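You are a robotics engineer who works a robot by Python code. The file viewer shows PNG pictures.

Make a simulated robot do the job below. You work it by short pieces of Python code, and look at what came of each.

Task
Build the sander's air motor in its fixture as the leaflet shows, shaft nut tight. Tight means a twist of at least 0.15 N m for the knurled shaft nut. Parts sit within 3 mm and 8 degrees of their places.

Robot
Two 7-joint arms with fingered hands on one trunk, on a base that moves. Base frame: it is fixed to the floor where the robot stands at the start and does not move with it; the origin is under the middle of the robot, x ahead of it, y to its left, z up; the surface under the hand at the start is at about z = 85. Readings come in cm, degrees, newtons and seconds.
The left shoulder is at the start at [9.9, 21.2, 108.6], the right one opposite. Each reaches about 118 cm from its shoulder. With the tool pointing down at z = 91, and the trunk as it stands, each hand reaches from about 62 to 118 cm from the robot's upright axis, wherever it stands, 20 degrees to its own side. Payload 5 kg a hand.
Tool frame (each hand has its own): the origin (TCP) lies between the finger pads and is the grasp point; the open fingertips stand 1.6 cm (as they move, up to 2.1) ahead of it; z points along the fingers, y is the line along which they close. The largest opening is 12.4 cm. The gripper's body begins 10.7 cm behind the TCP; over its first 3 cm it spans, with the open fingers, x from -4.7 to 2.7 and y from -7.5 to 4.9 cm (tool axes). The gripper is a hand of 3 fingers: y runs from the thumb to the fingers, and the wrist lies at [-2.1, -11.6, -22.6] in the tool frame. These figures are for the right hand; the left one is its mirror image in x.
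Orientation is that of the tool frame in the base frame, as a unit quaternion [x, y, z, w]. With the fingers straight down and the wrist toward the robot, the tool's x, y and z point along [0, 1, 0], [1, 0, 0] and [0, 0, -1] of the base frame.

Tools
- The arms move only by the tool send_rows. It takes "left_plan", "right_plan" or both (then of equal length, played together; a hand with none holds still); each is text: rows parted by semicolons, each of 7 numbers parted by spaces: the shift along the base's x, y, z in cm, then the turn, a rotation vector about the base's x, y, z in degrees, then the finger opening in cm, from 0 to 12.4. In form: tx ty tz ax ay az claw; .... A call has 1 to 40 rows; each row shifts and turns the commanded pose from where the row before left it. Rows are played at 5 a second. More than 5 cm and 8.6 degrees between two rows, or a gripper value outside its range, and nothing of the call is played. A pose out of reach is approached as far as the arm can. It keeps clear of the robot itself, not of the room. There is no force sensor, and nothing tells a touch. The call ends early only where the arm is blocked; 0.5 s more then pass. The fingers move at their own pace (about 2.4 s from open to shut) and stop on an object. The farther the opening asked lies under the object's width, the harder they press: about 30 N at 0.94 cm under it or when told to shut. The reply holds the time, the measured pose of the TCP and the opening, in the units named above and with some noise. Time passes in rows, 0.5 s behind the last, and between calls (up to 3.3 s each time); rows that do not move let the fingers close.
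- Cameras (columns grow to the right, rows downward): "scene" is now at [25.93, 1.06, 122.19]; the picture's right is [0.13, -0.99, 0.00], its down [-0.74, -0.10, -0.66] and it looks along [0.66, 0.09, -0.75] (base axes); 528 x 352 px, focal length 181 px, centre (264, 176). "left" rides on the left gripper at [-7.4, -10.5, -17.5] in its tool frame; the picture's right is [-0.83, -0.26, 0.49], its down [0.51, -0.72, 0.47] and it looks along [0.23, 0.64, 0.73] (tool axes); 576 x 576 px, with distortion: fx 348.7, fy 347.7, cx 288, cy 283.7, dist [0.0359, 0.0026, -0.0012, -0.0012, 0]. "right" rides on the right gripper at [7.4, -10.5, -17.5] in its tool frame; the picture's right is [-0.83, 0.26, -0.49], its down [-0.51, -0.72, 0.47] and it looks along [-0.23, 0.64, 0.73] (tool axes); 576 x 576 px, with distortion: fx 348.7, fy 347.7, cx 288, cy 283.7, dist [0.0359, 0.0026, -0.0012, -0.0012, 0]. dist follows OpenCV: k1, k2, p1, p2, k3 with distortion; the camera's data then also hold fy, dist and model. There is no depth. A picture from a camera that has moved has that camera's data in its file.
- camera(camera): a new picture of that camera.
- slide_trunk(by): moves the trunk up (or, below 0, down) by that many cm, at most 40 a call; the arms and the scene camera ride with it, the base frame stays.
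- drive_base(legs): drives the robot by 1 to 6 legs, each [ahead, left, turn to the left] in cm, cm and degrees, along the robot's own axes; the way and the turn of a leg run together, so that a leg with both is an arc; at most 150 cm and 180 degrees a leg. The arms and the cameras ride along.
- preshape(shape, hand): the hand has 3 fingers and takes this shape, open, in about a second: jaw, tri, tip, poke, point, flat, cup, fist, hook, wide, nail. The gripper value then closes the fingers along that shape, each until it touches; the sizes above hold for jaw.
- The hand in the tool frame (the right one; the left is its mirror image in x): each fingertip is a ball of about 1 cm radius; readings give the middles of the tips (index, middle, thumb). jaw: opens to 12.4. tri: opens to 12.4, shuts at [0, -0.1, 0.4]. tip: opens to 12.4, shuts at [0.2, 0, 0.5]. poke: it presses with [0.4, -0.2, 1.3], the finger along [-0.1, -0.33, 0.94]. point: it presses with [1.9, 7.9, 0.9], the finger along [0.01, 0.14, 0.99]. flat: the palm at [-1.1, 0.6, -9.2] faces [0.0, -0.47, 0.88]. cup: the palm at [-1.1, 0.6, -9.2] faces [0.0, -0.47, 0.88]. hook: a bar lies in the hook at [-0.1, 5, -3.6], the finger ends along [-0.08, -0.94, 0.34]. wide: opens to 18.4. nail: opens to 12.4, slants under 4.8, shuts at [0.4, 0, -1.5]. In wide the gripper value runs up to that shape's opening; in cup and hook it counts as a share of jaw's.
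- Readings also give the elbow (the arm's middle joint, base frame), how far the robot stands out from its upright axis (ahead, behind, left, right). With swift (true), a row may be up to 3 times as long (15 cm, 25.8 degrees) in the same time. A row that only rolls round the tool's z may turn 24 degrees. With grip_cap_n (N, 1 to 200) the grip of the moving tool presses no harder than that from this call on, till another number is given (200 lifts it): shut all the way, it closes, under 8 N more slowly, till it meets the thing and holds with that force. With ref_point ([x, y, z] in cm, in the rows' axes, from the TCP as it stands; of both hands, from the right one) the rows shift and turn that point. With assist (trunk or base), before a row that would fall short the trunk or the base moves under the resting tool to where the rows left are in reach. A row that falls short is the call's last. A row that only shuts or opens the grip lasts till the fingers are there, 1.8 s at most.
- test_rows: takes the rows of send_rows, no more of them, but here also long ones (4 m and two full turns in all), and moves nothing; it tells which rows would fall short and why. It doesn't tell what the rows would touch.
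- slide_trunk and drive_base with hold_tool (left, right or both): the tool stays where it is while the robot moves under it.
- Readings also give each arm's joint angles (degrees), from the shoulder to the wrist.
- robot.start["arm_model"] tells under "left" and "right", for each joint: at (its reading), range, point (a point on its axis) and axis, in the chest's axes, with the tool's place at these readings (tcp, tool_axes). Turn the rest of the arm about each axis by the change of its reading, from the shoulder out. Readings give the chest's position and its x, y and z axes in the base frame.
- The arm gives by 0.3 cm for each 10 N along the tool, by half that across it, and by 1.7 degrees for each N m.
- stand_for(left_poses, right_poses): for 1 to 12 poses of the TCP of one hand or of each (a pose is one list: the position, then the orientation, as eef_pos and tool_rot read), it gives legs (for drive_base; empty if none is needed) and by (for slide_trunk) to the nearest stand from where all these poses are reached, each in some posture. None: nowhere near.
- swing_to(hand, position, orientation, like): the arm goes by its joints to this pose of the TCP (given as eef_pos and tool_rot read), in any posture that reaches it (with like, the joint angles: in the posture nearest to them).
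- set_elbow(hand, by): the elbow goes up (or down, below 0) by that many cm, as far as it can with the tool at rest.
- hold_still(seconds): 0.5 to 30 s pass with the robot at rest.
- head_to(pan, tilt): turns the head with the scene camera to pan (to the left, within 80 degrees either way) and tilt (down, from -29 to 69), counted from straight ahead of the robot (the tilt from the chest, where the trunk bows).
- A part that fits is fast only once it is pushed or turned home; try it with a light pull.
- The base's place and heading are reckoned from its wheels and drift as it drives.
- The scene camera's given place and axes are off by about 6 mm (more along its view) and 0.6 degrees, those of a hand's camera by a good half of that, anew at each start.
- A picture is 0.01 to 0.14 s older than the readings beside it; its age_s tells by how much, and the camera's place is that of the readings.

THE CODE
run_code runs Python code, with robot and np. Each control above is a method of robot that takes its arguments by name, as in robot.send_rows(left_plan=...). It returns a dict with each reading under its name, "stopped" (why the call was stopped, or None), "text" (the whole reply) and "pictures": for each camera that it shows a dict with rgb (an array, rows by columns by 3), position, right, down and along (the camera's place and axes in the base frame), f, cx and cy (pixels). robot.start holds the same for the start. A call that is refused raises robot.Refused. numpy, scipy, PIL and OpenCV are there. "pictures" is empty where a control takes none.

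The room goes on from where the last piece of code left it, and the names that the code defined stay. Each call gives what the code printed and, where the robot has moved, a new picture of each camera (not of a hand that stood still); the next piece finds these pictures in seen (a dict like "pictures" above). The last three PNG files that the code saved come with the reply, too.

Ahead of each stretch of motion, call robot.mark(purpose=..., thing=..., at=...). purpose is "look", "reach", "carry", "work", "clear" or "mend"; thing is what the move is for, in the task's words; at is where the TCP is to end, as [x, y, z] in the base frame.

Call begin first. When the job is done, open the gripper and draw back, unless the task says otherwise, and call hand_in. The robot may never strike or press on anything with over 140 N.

Request:
begin()

```text
The code runs in /workdir/runs/start0.
t: 0.0
left_eef_pos: [56.74, 39.89, 116.71]
left_tool_rot: [0.707, 0.707, 0.0, 0.0]
left_gripper_width: 12.35
left_shape: jaw
left_fingertips: [[-0.88, 7.1, 0.44], [1.62, 7.1, 0.48], [0.01, -7.25, 0.11]]
left_joint angles: [104.3, 66.8, -15.3, 121.8, 81.6, -115.2, 39.2]
left_elbow: [29.49, 64.68, 104.67]
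right_eef_pos: [77.92, -16.49, 115.45]
right_tool_rot: [0.707, 0.707, 0.0, 0.0]
right_gripper_width: 12.34
right_shape: jaw
right_fingertips: [[0.87, 7.07, 0.47], [-1.64, 7.14, 0.51], [0.06, -7.19, 0.22]]
right_joint angles: [118.3, 32.6, -39.2, 101.9, 55.1, -115.2, 44.3]
right_elbow: [51.32, -45.12, 105.75]
trunk travel left (down, up): [-27.5, 28.8]
robot x, y, heading: [0.08, 0.12, 0.1]
stands out: [87.4, 29.7, 74.3, 54.6]
chest position: [8.28, -0.05, 109.85]
chest axes: [[0.8074, 0.0, -0.59], [0.0, 1.0, 0.0], [0.59, 0.0, 0.8074]]
head pan, tilt: [7.4, 48.6]
at 0 s; pictures: scene, right, left
```

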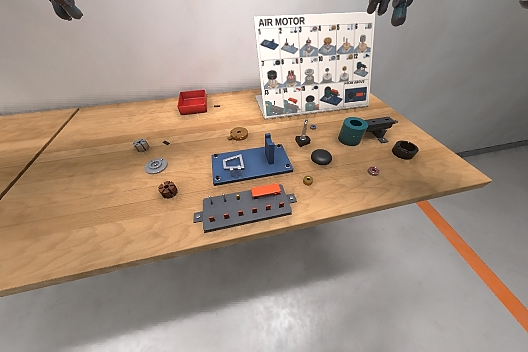

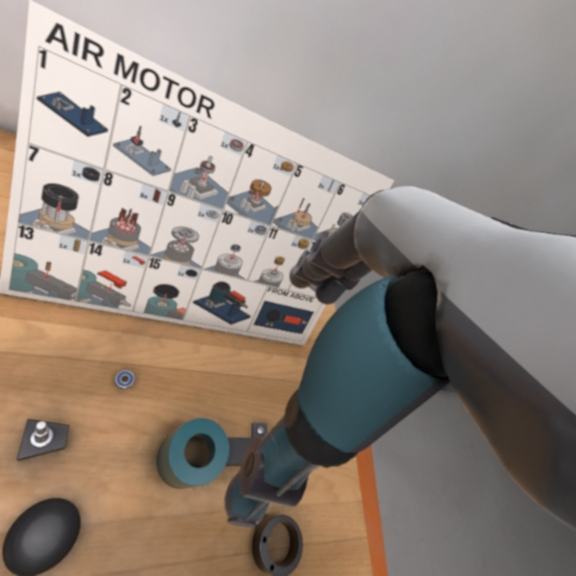

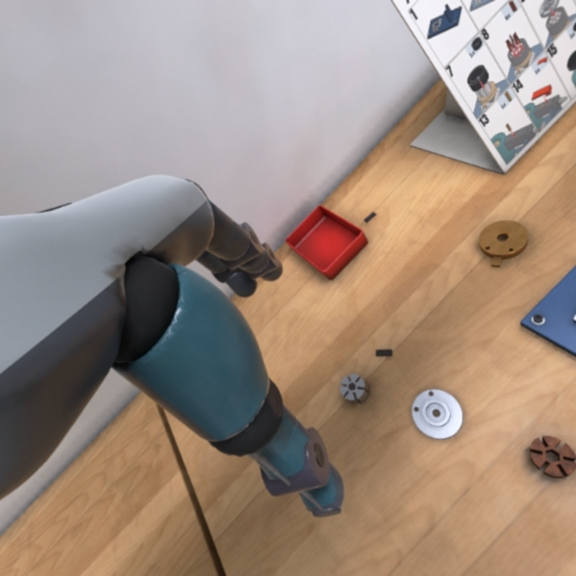

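```python
from PIL import Image
import cv2, json
S=robot.start
print(S.keys())
print(json.dumps(S['arm_model'],default=str)[:3000])
P=S['pictures']
for k in P:
    print(k,{a:b for a,b in P[k].items() if a!='rgb'})
def crop(img,box,s,name):
    im=Image.fromarray(img).crop(box); im=im.resize((int(im.width*s),int(im.height*s)),Image.LANCZOS); im.save(name)
crop(P['right']['rgb'],(0,0,400,350),3.5,'a.png')
crop(P['scene']['rgb'],(110,0,440,250),4.5,'b.png')
```

```text
dict_keys(['stopped', 'text', 't', 'left_eef_pos', 'left_tool_rot', 'left_gripper_width', 'left_shape', 'left_fingertips', 'left_joint angles', 'left_elbow', 'right_eef_pos', 'right_tool_rot', 'right_gripper_width', 'right_shape', 'right_fingertips', 'right_joint angles', 'right_elbow', 'trunk travel left (down, up)', 'robot x, y, heading', 'stands out', 'chest position', 'chest axes', 'head pan, tilt', 'pictures', 'arm_model'])
{"left": {"at": [104.31, 66.85, -15.28, 121.79, 81.59, -115.17, 39.25], "range": [[-66.0, 170.0], [-23.0, 147.0], [-147.0, 147.0], [2.0, 144.0], [-164.0, 164.0], [-115.0, 115.0], [-172.0, 172.0]], "point": [[2.0, 12.79, 0.0], [2.0, 21.17, 0.0], [7.47, 34.37, 1.39], [20.21, 64.79, 8.22], [18.49, 59.31, 21.62], [12.37, 42.12, 45.47], [17.64, 42.12, 43.88]], "axis": [[0.0, -1.0, 0.0], [-0.2471, 0.0, 0.969], [-0.381, -0.9195, -0.0972], [0.9246, -0.3793, -0.0362], [0.2037, 0.5725, -0.7942], [-0.1833, -0.7746, -0.6053], [-0.9571, -0.0001, 0.2899]], "slides": [false, false, false, false, false, false, false], "tcp": [35.03, 39.98, 34.09], "tool_axes": [[-0.0002, 1.0, -0.0002], [0.8075, 0.0003, 0.5899], [0.5899, -0.0001, -0.8075]]}, "right": {"at": [118.25, 32.62, -39.15, 101.88, 55.1, -115.17, 44.26], "range": [[-66.0, 170.0], [-23.0, 147.0], [-147.0, 147.0], [2.0, 144.0], [-164.0, 164.0],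 [-115.0, 115.0], [-172.0, 172.0]], "point": [[2.0, -12.8, 0.0], [2.0, -21.17, 0.0], [12.65, -28.91, 5.72], [37.25, -45.05, 22.1], [36.72, -37.63, 34.64], [30.16, -18.67, 56.99], [35.42, -18.67, 55.39]], "axis": [[0.0, -1.0, 0.0], [0.4733, 0.0, -0.8809], [0.7419, -0.539, 0.3987], [-0.6671, -0.6532, 0.3583], [-0.2185, 0.6314, 0.7441], [0.2025, -0.7166, 0.6675], [0.9569, -0.0001, -0.2904]], "slides": [false, false, false, false, false, false, false], "tcp": [52.81, -16.54, 45.6], "tool_axes": [[0.0002, 1.0, 0.0004], [0.8078, -0.0004, 0.5895], [0.5895, 0.0002, -0.8078]]}}
scene {'position': array([ 25.93,   1.06, 122.19]), 'right': array([ 0.1289, -0.9917,  0.    ]), 'down': array([-0.7436, -0.0967, -0.6615]), 'along': array([ 0.656 ,  0.0853, -0.7499]), 'f': 181.2, 'cx': 264.0, 'cy': 176.0, 'age_s': 0.041}
right {'position': array([ 67.23,  -9.22, 132.82]), 'right': array([ 0.2614, -0.8312,  0.4907]), 'down': array([-0.7224, -0.5056, -0.4717]), 'along': array([ 0.6402, -0.2312, -0.7326]), 'f': 348.7, 'cx': 288.0, 'cy': 283.7, 'fy': 347.7, 'dist': array([ 0.0359,  0.0026, -0.0012, -0.0012,  0.    ]), 'model': 'radial', 'age_s': 0.033}
left {'position': array([ 46.2 ,  32.67, 134.18]), 'right': array([-0.2631, -0.8295, -0.4926]), 'down': array([-0.7208,  0.5084, -0.4711]), 'along': array([ 0.6412,  0.2311, -0.7317]), 'f': 348.7, 'cx': 288.0, 'cy': 283.7, 'fy': 347.7, 'dist': array([ 0.0359,  0.0026, -0.0012, -0.0012,  0.    ]), 'model': 'radial', 'age_s': 0.038}
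at 0 s; pictures: a.png, b.png
```

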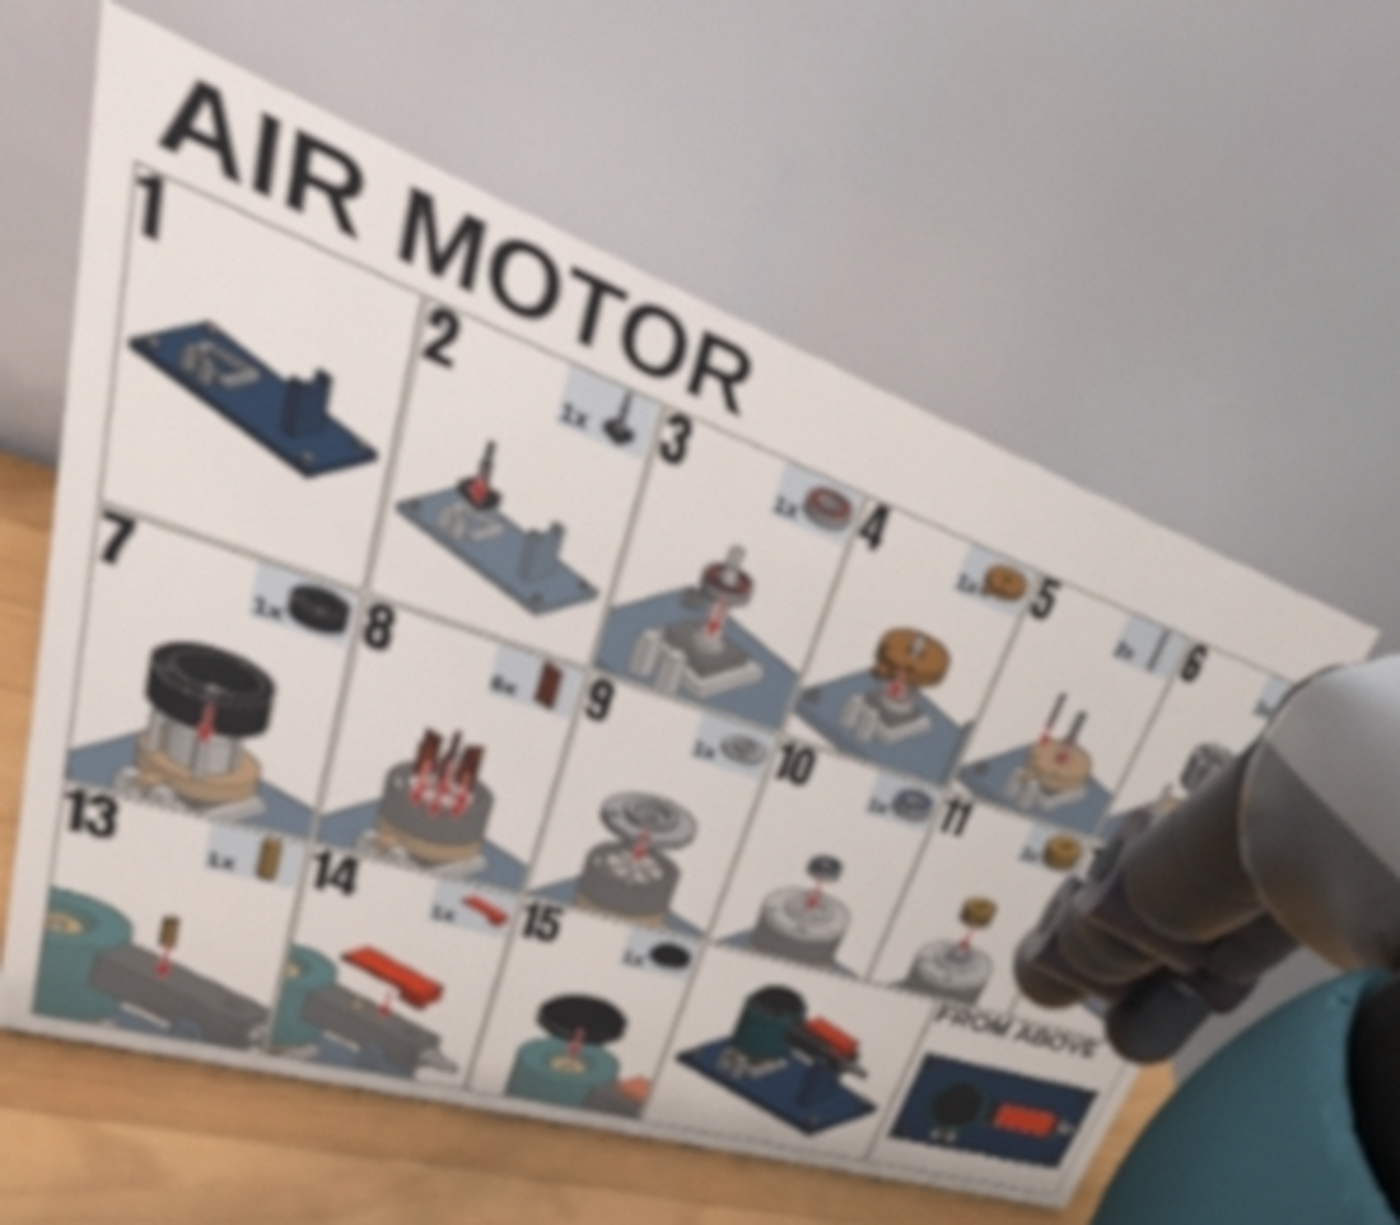

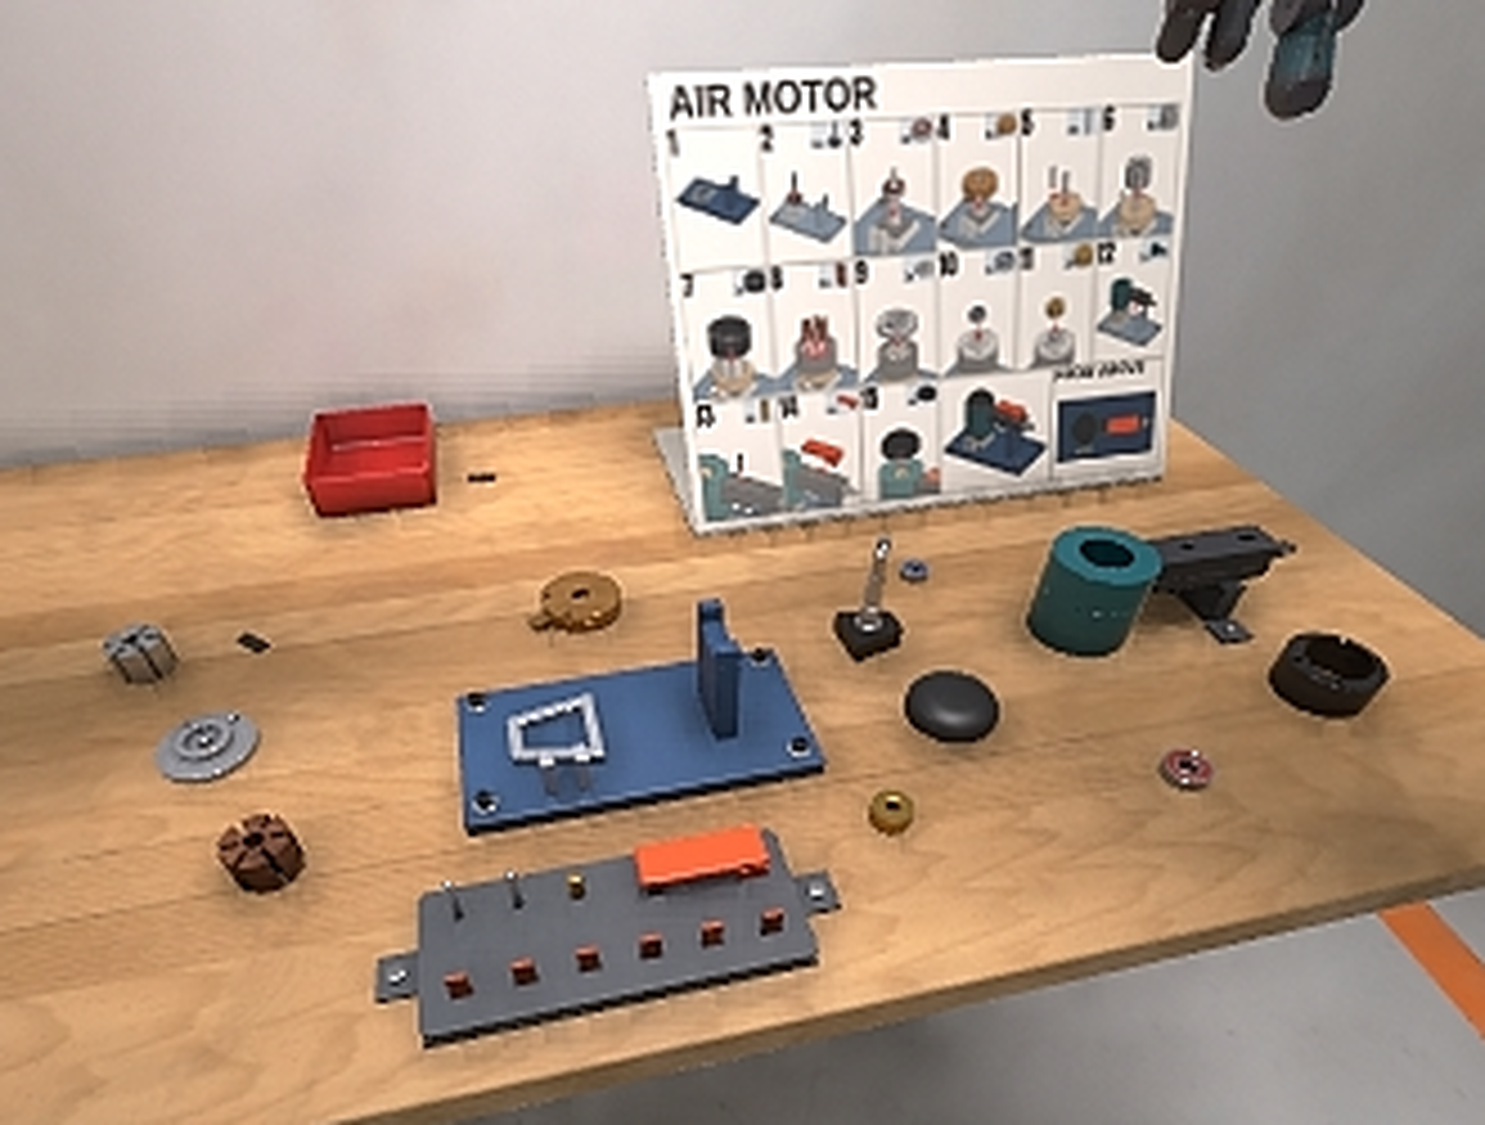

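```python
import time, datetime, os
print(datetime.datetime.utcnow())
lib = r'''
import numpy as np, cv2, time
from PIL import Image, ImageDraw
from scipy.spatial.transform import Rotation as Rot
np.set_printoptions(precision=2,suppress=True,linewidth=160)
def camR(c):
    R=np.array([c['right'],c['down'],c['along']],float)
    u,s,vt=np.linalg.svd(R); return u@vt
def Kof(c):
    K=np.array([[c['f'],0,c['cx']],[0,c.get('fy',c['f']),c['cy']],[0,0,1.]])
    return K,np.array(c.get('dist',np.zeros(5)),float)
def ray(c,uv):
    K,d=Kof(c)
    p=cv2.undistortPoints(np.array([[uv]],float),K,d)[0,0]
    v=camR(c).T@np.array([p[0],p[1],1.]); return np.array(c['position'],float),v/np.linalg.norm(v)
def onz(c,uv,z):
    o,v=ray(c,uv); return o+v*(z-o[2])/v[2]
def proj(c,X):
    X=np.atleast_2d(np.array(X,float)); K,d=Kof(c)
    Y=(X-c['position'])@camR(c).T
    x=Y[:,0]/Y[:,2]; y=Y[:,1]/Y[:,2]; r2=x*x+y*y
    k=1+d[0]*r2+d[1]*r2*r2
    xd=x*k+2*d[2]*x*y+d[3]*(r2+2*x*x); yd=y*k+d[2]*(r2+2*y*y)+2*d[3]*x*y
    return np.stack([K[0,0]*xd+K[0,2],K[1,1]*yd+K[1,2]],1)
def tri(obs):
    A=np.zeros((3,3));b=np.zeros(3);rs=[]
    for c,uv in obs:
        o,v=ray(c,uv);M=np.eye(3)-np.outer(v,v);A+=M;b+=M@o;rs.append((o,M))
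    X=np.linalg.solve(A,b); return X,[round(float(np.linalg.norm(M@(X-o))),2) for o,M in rs]
def zoom(img,box,s,name=None,grid=10,pts=None,gam=1.0,lines=None):
    if isinstance(img,dict): img=img['rgb']
    x0,y0,x1,y1=[int(v) for v in box]
    a=np.asarray(img,np.float32)
    M=np.array([[1/s,0,x0+0.5/s-0.5],[0,1/s,y0+0.5/s-0.5]])
    o=cv2.warpAffine(a,M,(int((x1-x0)*s),int((y1-y0)*s)),flags=cv2.INTER_CUBIC|cv2.WARP_INVERSE_MAP)
    o=255*(np.clip(o,0,255)/255)**gam
    im=Image.fromarray(o.astype(np.uint8)); D=ImageDraw.Draw(im)
    f=lambda p:((p[0]-x0+0.5)*s-0.5,(p[1]-y0+0.5)*s-0.5)
    if grid:
        for x in range(-(-x0//grid)*grid,x1,grid):
            X=f((x,0))[0]; D.line([(X,0),(X,7)],fill=(255,255,0)); D.text((X+2,6),str(x),fill=(255,255,0))
        for y in range(-(-y0//grid)*grid,y1,grid):
            Y=f((0,y))[1]; D.line([(0,Y),(7,Y)],fill=(255,255,0)); D.text((9,Y-5),str(y),fill=(255,255,0))
    if pts is not None:
        for p in pts:
            X,Y=f(p); D.ellipse([X-1.5,Y-1.5,X+1.5,Y+1.5],fill=(0,255,0))
    if lines is not None:
        cols=[(0,255,0),(255,0,255),(0,255,255),(255,255,0),(255,60,60)]
        for i,l in enumerate(lines):
            D.line([f(p) for p in l],fill=cols[i%5],width=1)
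    if name: im.save(name)
    return im
def tile(ims,name,cols=None):
    cols=cols or len(ims); w=max(i.width for i in ims);h=max(i.height for i in ims)
    T=Image.new('RGB',(w*cols,h*(-(-len(ims)//cols))))
    for k,i in enumerate(ims): T.paste(i,((k%cols)*w,(k//cols)*h))
    T.save(name)
'''
open('lib.py','w').write(lib); exec(lib)
def shot(cam,n=4):
    rs=[robot.camera(camera=cam) for i in range(n)]
    cs=[r['pictures'][cam] for r in rs]
    c=dict(cs[-1]); c['rgb']=np.mean([x['rgb'].astype(np.float32) for x in cs],0)
    for k in ['position','right','down','along']: c[k]=np.mean([x[k] for x in cs],0)
    c['rd']=rs[-1]; c['all']=rs
    return c
t0=time.time()
c0={k:shot(k,8) for k in ['scene','left','right']}
print(time.time()-t0, c0['right']['rd']['text'])
print([ (r['right_eef_pos'],r['right_tool_rot']) for r in c0['right']['all']])
print([ r['pictures']['right']['position'] for r in c0['right']['all']])
zoom(c0['right'],(0,350,330,576),4.5,'a.png',20)
zoom(c0['left'],(320,190,576,500),4.5,'b.png',20)
zoom(c0['left'],(400,0,576,180),7,'c.png',20)
```

```text
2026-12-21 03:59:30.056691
14.845677137374878 taken
Traceback (most recent call last):
  File "code2", line 73, in <module>
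    print([ (r['right_eef_pos'],r['right_tool_rot']) for r in c0['right']['all']])
             ~^^^^^^^^^^^^^^^^^
KeyError: 'right_eef_pos'
at 0 s; pictures: none, as the robot has not moved
```

```python
print(c0['right']['rd'].keys())
print([ (r['pictures']['right']['position'],r['pictures']['right']['right']) for r in c0['right']['all']])
zoom(c0['right'],(0,350,330,576),4.5,'a.png',20)
zoom(c0['left'],(320,190,576,500),4.5,'b.png',20)
zoom(c0['left'],(400,0,576,180),7,'c.png',20)
```

```text
dict_keys(['stopped', 'text', 'taken', 'pictures'])
[(array([ 67.23,  -9.22, 132.82]), array([ 0.26, -0.83,  0.49])), (array([ 67.23,  -9.22, 132.82]), array([ 0.26, -0.83,  0.49])), (array([ 67.23,  -9.22, 132.82]), array([ 0.26, -0.83,  0.49])), (array([ 67.23,  -9.22, 132.82]), array([ 0.26, -0.83,  0.49])), (array([ 67.23,  -9.22, 132.82]), array([ 0.26, -0.83,  0.49])), (array([ 67.23,  -9.22, 132.82]), array([ 0.26, -0.83,  0.49])), (array([ 67.23,  -9.22, 132.82]), array([ 0.26, -0.83,  0.49])), (array([ 67.23,  -9.22, 132.82]), array([ 0.26, -0.83,  0.49]))]
at 0 s; pictures: a.png, b.png, c.png
```

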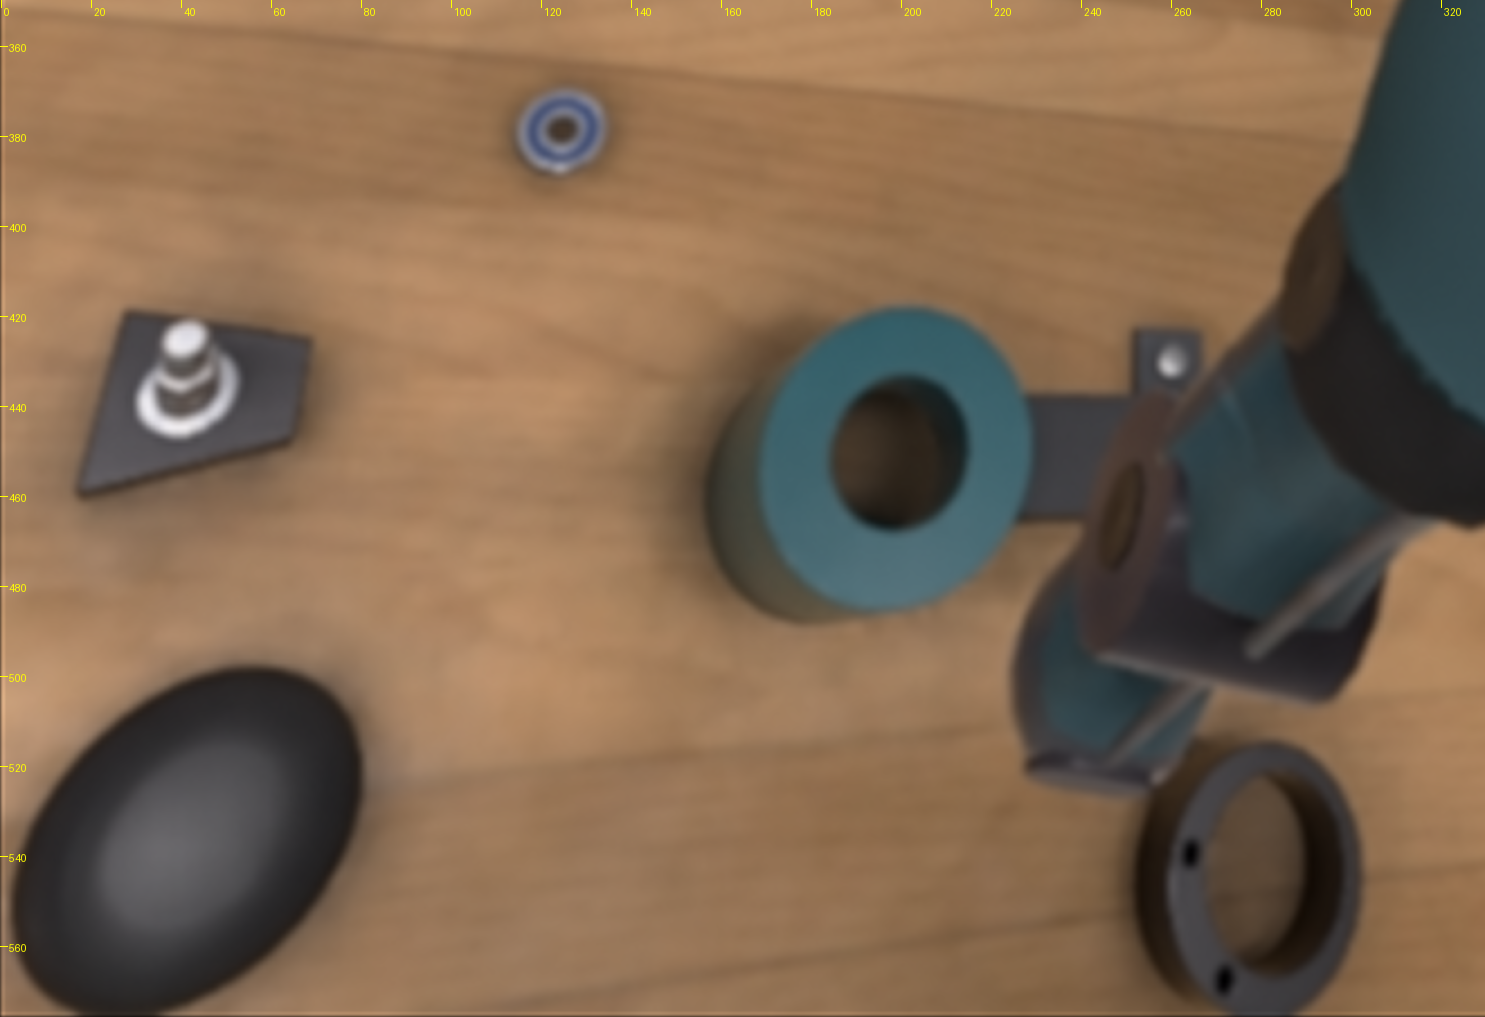

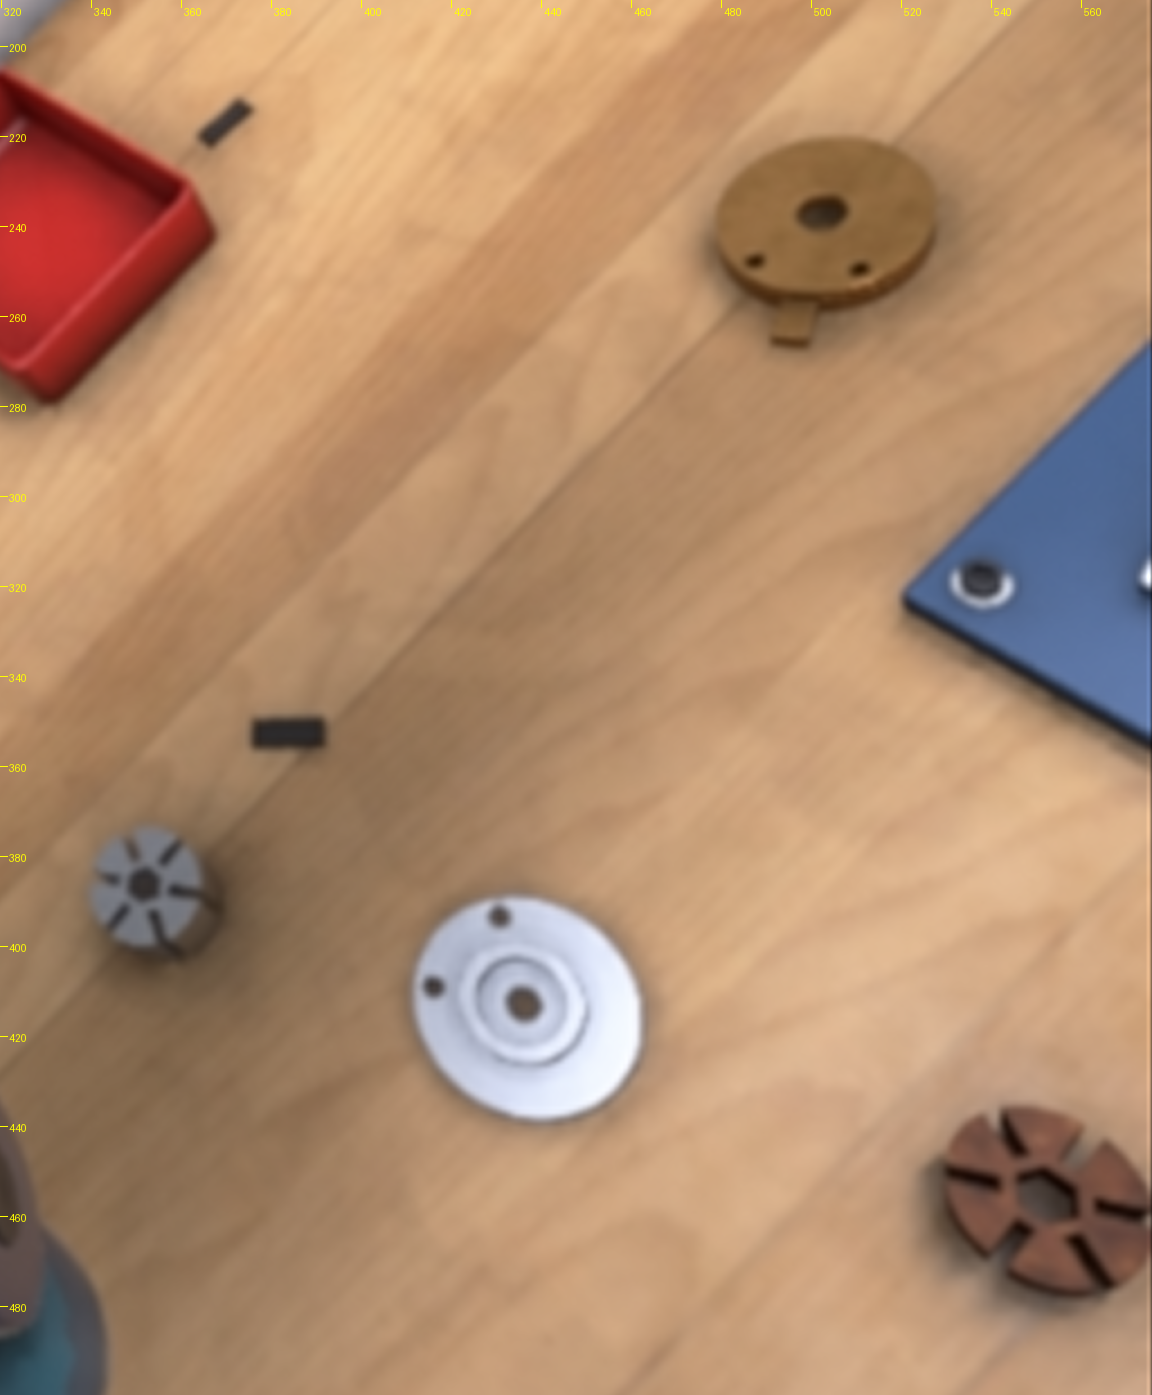

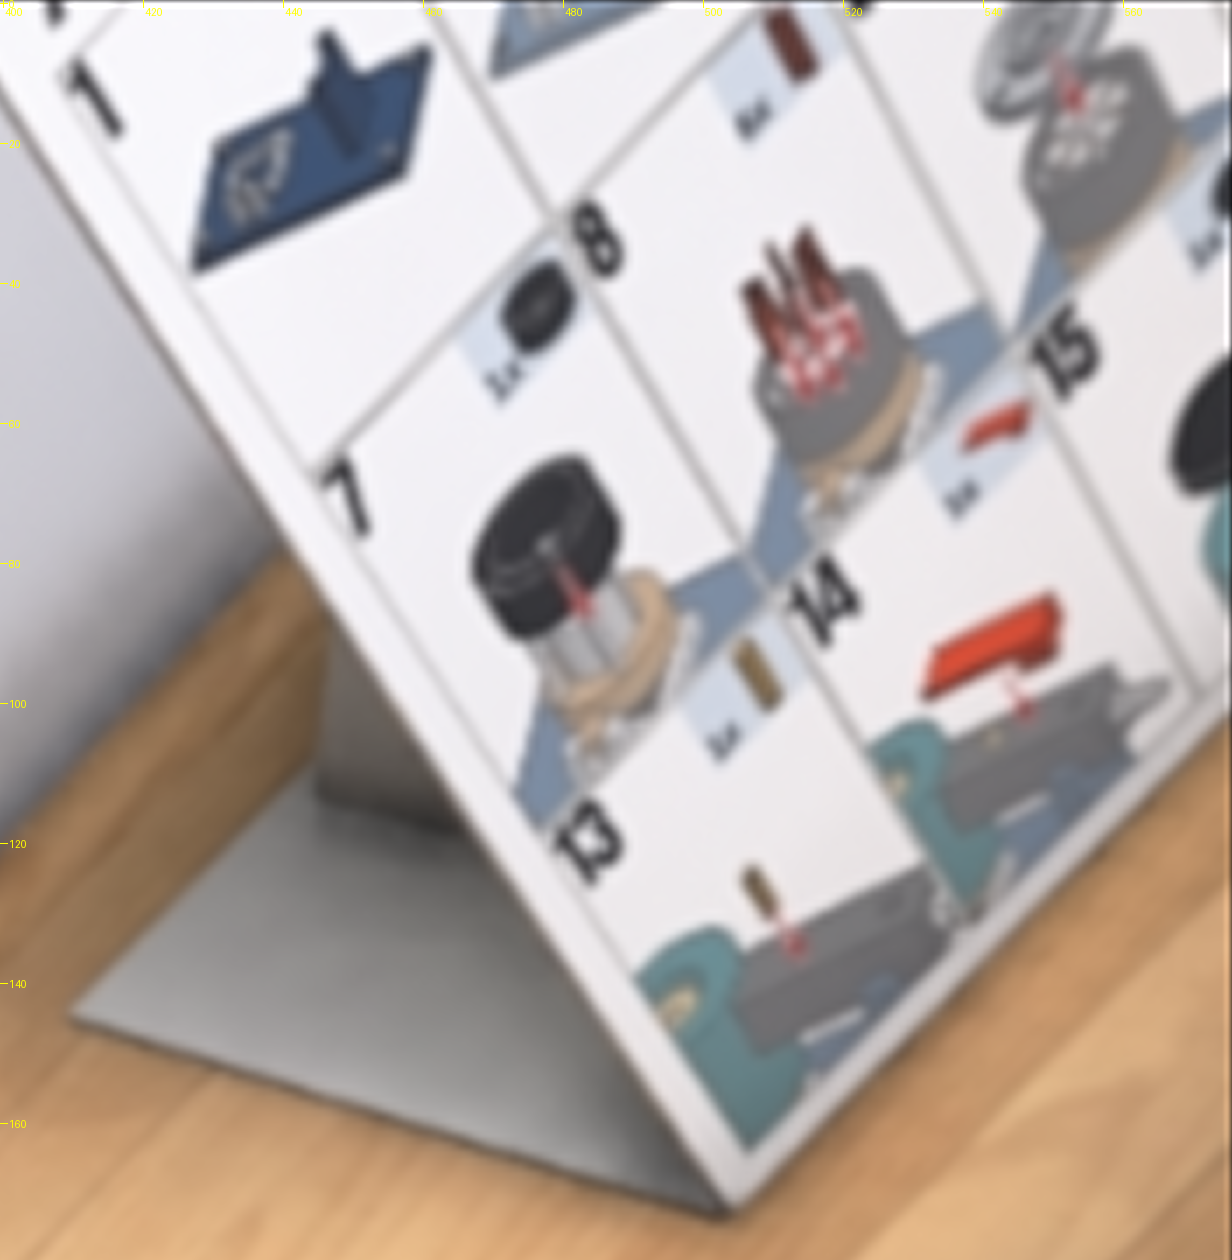

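```python
sc=c0['scene'];L=c0['left'];R=c0['right']
def sb(x,y): return (110+x/4.5-0.4,y/4.5-0.4)
print('blue brg',tri([(sc,sb(914,568)),(R,(124.6,378.4))]))
print('shaft top',tri([(sc,sb(883,543)),(R,(41,425))]))
print('housing top',tri([(sc,sb(1105,553)),(R,(199.5,450))]))
print('cyl top',tri([(sc,sb(1334,657)),(R,(280,544))]))
print('brass',tri([(sc,sb(581,595)),(L,(502.5,237))]))
print('rotor',tri([(sc,sb(138,640)),(L,(351.7,386.3))]))
print('rear',tri([(sc,sb(206,741)),(L,(436,412.5))]))
print('vane flat',tri([(sc,sb(253,642)),(L,(383.6,352.7))]))
print('vane flat2',tri([(sc,sb(481,478)),(L,(369.7,216.8))]))
print('fix corner',tri([(sc,sb(458,694)),(L,(520.7,322))]))
print('leaflet corner',tri([(sc,sb(694,535)),(L,(504,172))]))
print('leaflet TL',tri([(sc,sb(648,73)),(R,(30,0))]))
print('leaflet BR',tri([(sc,sb(1163,480)),(R,(305,344))]))
for n,p,z in [('fixA',(458,694),86),('fixB',(468,826),86),('fixC',(825,762),86),('fixD',(775,645),86),('nest',(556,728),87),('nut',(891,805),86.3),('red',(1186,765),85.7),('cap',(952,702),87),('trayA',(420,895),86),('trayB',(424,1037),86),('trayC',(817,955),86),('vane1',(457,985),87),('vane6',(772,920),87),('pin1',(460,916),86),('pin2',(518,905),86),('stem',(577,893),86),('lever',(703,850),87.5),('edge1',(400,1105),85),('edge2',(1480,862),85)]:
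    print(n,onz(sc,sb(*p),z))
ims=[zoom(sc,(185,125,305,240),11,None,10)]
ims[0].save('a.png')
zoom(sc,(290,105,425,195),10,'b.png',10)
```

```text
blue brg (array([80.75, -8.44, 87.53]), [0.05, 0.05])
shaft top (array([72.52, -4.81, 94.33]), [0.07, 0.07])
housing top (array([ 75.79, -19.14,  92.79]), [0.2, 0.2])
cyl top (array([ 71.19, -33.09,  89.31]), [0.49, 0.49])
brass (array([74.49, 15.92, 87.05]), [0.26, 0.26])
rotor (array([64.54, 43.67, 88.08]), [0.04, 0.04])
rear (array([57.56, 35.63, 86.54]), [0.03, 0.03])
vane flat (array([67.57, 37.91, 86.15]), [0.03, 0.03])
vane flat2 (array([91.65, 28.79, 86.44]), [0.12, 0.12])
fix corner (array([63.01, 21.43, 86.97]), [0.25, 0.25])
leaflet corner (array([84.76,  8.92, 86.36]), [0.23, 0.23])
leaflet TL (array([ 96.56,  12.88, 112.78]), [0.69, 0.69])
leaflet BR (array([ 97.63, -30.21,  87.22]), [0.25, 0.25])
fixA [64.32 21.89 86.  ]
fixB [53.48 17.72 86.  ]
fixC [61.2 -2.4 86. ]
fixD [72.2   1.37 86.  ]
nest [61.   14.29 87.  ]
nut [57.93 -6.25 86.3 ]
red [ 64.1  -24.49  85.7 ]
cap [ 66.59 -10.23  87.  ]
trayA [48.56 18.78 86.  ]
trayB [40.88 15.8  86.  ]
trayC [47.64 -2.33 86.  ]
vane1 [43.2  14.74 87.  ]
vane6 [48.77  0.09 87.  ]
pin1 [47.56 16.25 86.  ]
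pin2 [48.62 13.43 86.  ]
stem [49.77 10.51 86.  ]
lever [52.36  4.05 87.5 ]
edge1 [38.01 16.16 85.  ]
edge2 [ 59.09 -39.48  85.  ]
at 0 s; pictures: a.png, b.png
```

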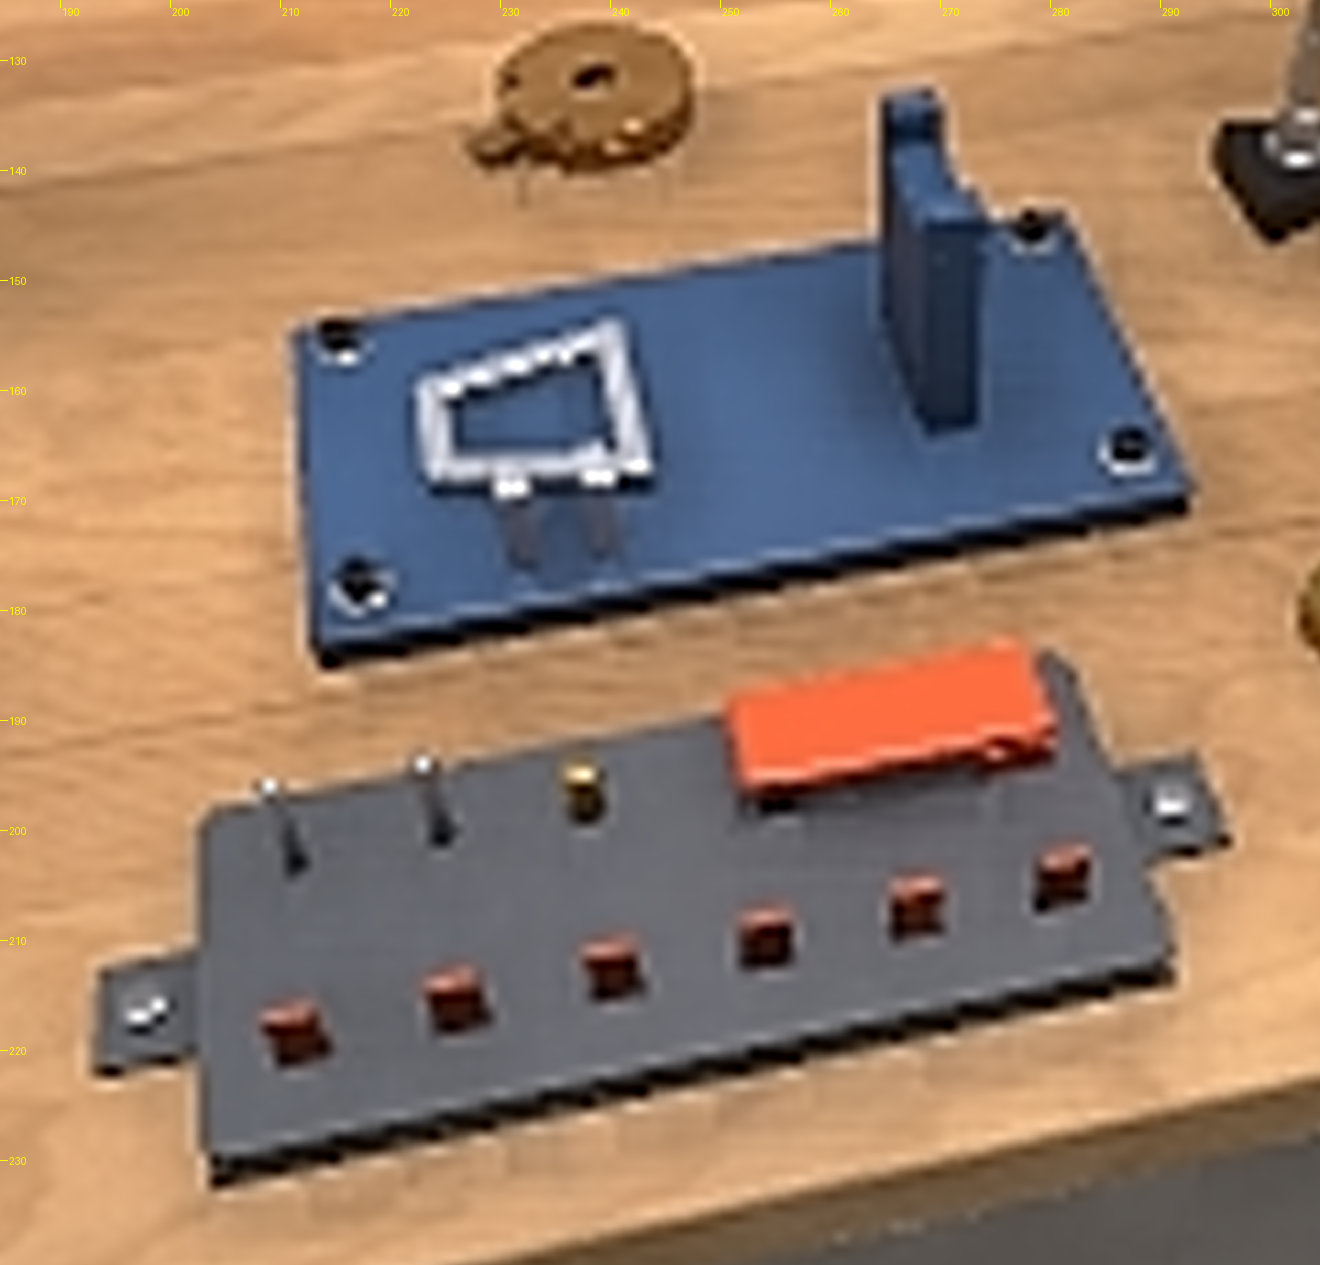

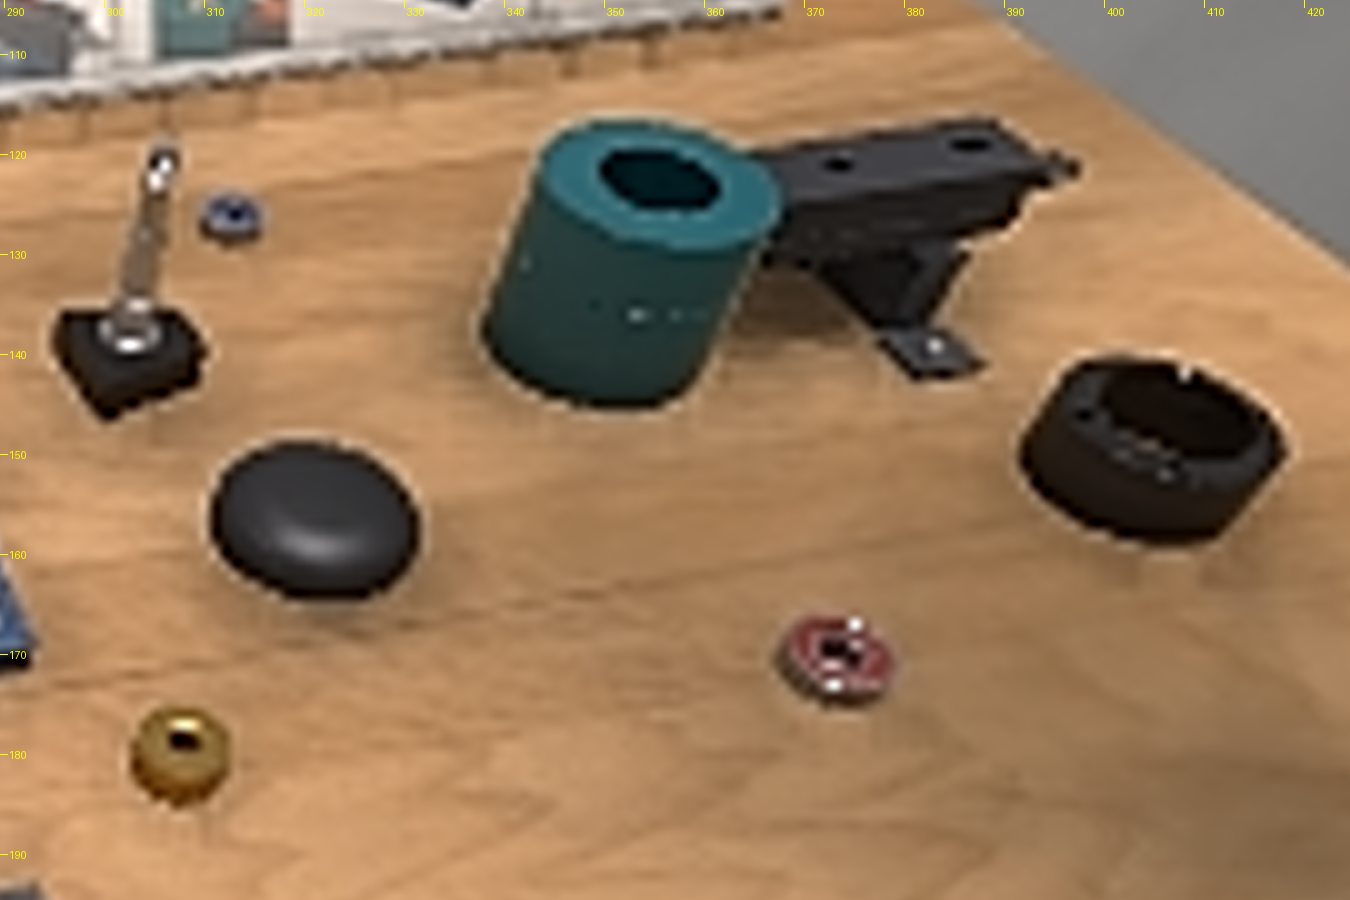

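```python
lib2=r'''
from scipy.optimize import least_squares
AM=robot.start['arm_model']
def fk_chest(h,q):
    m=AM[h]; Rm=np.eye(3); t=np.zeros(3); pts=[]
    for i in range(7):
        a=np.array(m['axis'][i]);a=a/np.linalg.norm(a);p=np.array(m['point'][i])
        pts.append(Rm@p+t)
        Ri=Rot.from_rotvec(a*np.radians(q[i]-m['at'][i])).as_matrix()
        t=t+Rm@(p-Ri@p); Rm=Rm@Ri
    return Rm@np.array(m['tcp'])+t, Rm@np.array(m['tool_axes']).T, pts
def chest(rd): return np.array(rd['chest position']),np.array(rd['chest axes']).T
def fk(h,q,ch):
    p,Rm,pts=fk_chest(h,q); return ch[0]+ch[1]@p, ch[1]@Rm,[ch[0]+ch[1]@x for x in pts]
def ik(h,p,Rt,ch,q0):
    rg=np.array(AM[h]['range'])
    q0=np.clip(q0,rg[:,0]+.01,rg[:,1]-.01)
    def f(q):
        a,b,_=fk(h,q,ch); return np.r_[a-p,Rot.from_matrix(b@Rt.T).as_rotvec()*30,(q-q0)*1e-3]
    s=least_squares(f,q0,bounds=(rg[:,0],rg[:,1]),max_nfev=40)
    return s.x,np.linalg.norm(s.fun[:6])
R0=np.array([[0,1,0],[1,0,0],[0,0,-1.]])
def Rz(a): return Rot.from_euler('z',a,degrees=True).as_matrix()
def Rdown(yaw,pitch=0,roll=0):
    return Rz(yaw)@R0@Rot.from_euler('x',pitch,degrees=True).as_matrix()@Rot.from_euler('y',roll,degrees=True).as_matrix()
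'''
open('lib2.py','w').write(lib2); exec(lib2)
ch=chest(S)
for h in ['left','right']:
    print(fk(h,S[h+'_joint angles'],ch)[:2])
t0=time.time()
for x in [60,68,76,84,92,100]:
  for y in [0,10,-15]:
    out=[]
    for sg in [1,-1]:
        q,e=ik('right',np.array([x,y,92.]),Rdown(20),ch,np.array(S['right_joint angles']))
        last=None
        for yaw in range(20,20+sg*200,sg*10):
            q,e=ik('right',np.array([x,y,92.]),Rdown(yaw),ch,q)
            if e>0.1: break
            last=yaw
        out.append(last)
    print(x,y,out)
print(time.time()-t0)
```

```text
(array([ 56.68,  39.9 , 116.67]), array([[ 0.,  1., -0.],
       [ 1., -0.,  0.],
       [ 0., -0., -1.]]))
(array([ 77.8 , -16.55, 115.53]), array([[ 0.,  1., -0.],
       [ 1., -0., -0.],
       [-0., -0., -1.]]))
60 0 [210, -90]
60 10 [210, -100]
60 -15 [210, -100]
68 0 [210, -120]
68 10 [210, -120]
68 -15 [210, -120]
76 0 [210, -130]
76 10 [210, -130]
76 -15 [210, -130]
84 0 [200, -140]
84 10 [170, -130]
84 -15 [200, -140]
92 0 [130, -110]
92 10 [110, -90]
92 -15 [130, -130]
100 0 [80, -80]
100 10 [70, -60]
100 -15 [80, -100]
68.6201331615448
at 0 s; pictures: none, as the robot has not moved
```

```python
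def quat(Rm): return Rot.from_matrix(Rm).as_quat().tolist()
def pose(p,yaw): return list(map(float,p))+quat(Rdown(yaw))
rp=[pose(p,20) for p in [(43.2,14.7,88),(48.8,0,88),(47.5,16,88),(61.5,14.5,92),(61.5,14.5,102),(72.5,-4.8,90),(64,-24.3,87),(71.2,-33,88),(80.8,-8.4,87),(43.2,14.7,98)]]
lp=[pose(p,20) for p in [(64.5,43.7,87),(57.6,35.6,87),(74.5,16,87),(61.5,14.5,92),(43.2,14.7,88),(48.8,0,88),(43.2,14.7,98)]]
print(robot.stand_for(left_poses=lp,right_poses=rp)['text'])
print(robot.stand_for(right_poses=rp)['text'])
# leaflet, flattened
def flat(c,pts,W=1500,H=1150):
    K,d=Kof(c); u=cv2.undistortPoints(np.array([pts],float),K,d,P=K)[0]
    img=cv2.undistort(c['rgb'].astype(np.float32),K,d)
    M=cv2.getPerspectiveTransform(u.astype(np.float32),np.float32([[0,0],[W,0],[W,H],[0,H]]))
    return cv2.warpPerspective(img,M,(W,H),flags=cv2.INTER_CUBIC)
f=flat(R,[(30,0),(394,180),(305,344),(-2,293)],1800,1200)
g=cv2.GaussianBlur(f,(0,0),5); f=np.clip(f+1.2*(f-g),0,255)
Image.fromarray(f.astype(np.uint8)).crop((0,150,1800,1200)).save('a.png')
```

```text
legs: [[-15.0, 0.0, 0.0]]
by: 0.0
legs: [[-7.5, 0.0, 0.0]]
by: 0.0
Traceback (most recent call last):
  File "code6", line 14, in <module>
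    f=flat(R,[(30,0),(394,180),(305,344),(-2,293)],1800,1200)
  File "code6", line 12, in flat
    M=cv2.getPerspectiveTransform(u.astype(np.float32),np.float32([[0,0],[W,0],[W,H],[0,H]]))
cv2.error: OpenCV(4.12.0) /io/opencv/modules/imgproc/src/imgwarp.cpp:3565: error: (-215:Assertion failed) src.checkVector(2, CV_32F) == 4 && dst.checkVector(2, CV_32F) == 4 in function 'getPerspectiveTransform'
at 0 s; pictures: scene
```

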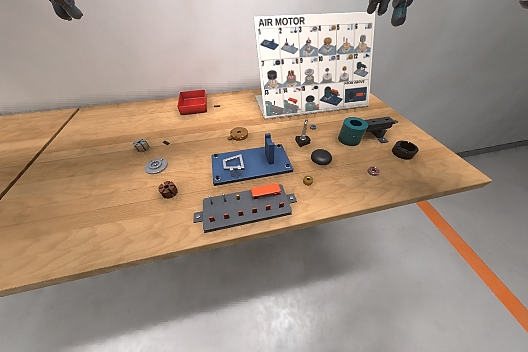

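```python
def flat(c,pts,W=1500,H=1150):
    K,d=Kof(c); u=cv2.undistortPoints(np.array(pts,float).reshape(-1,1,2),K,d,P=K).reshape(-1,2)
    img=cv2.undistort(c['rgb'].astype(np.float32),K,d)
    M=cv2.getPerspectiveTransform(u.astype(np.float32),np.float32([[0,0],[W,0],[W,H],[0,H]]))
    return cv2.warpPerspective(img,M,(W,H),flags=cv2.INTER_CUBIC)
f=flat(R,[(30,0),(394,180),(305,344),(-2,293)],1800,1200)
g=cv2.GaussianBlur(f,(0,0),5); f=np.clip(f+1.2*(f-g),0,255)
Image.fromarray(f.astype(np.uint8)).crop((0,150,1800,1200)).save('a.png')
```

```text
at 0 s; pictures: a.png
```

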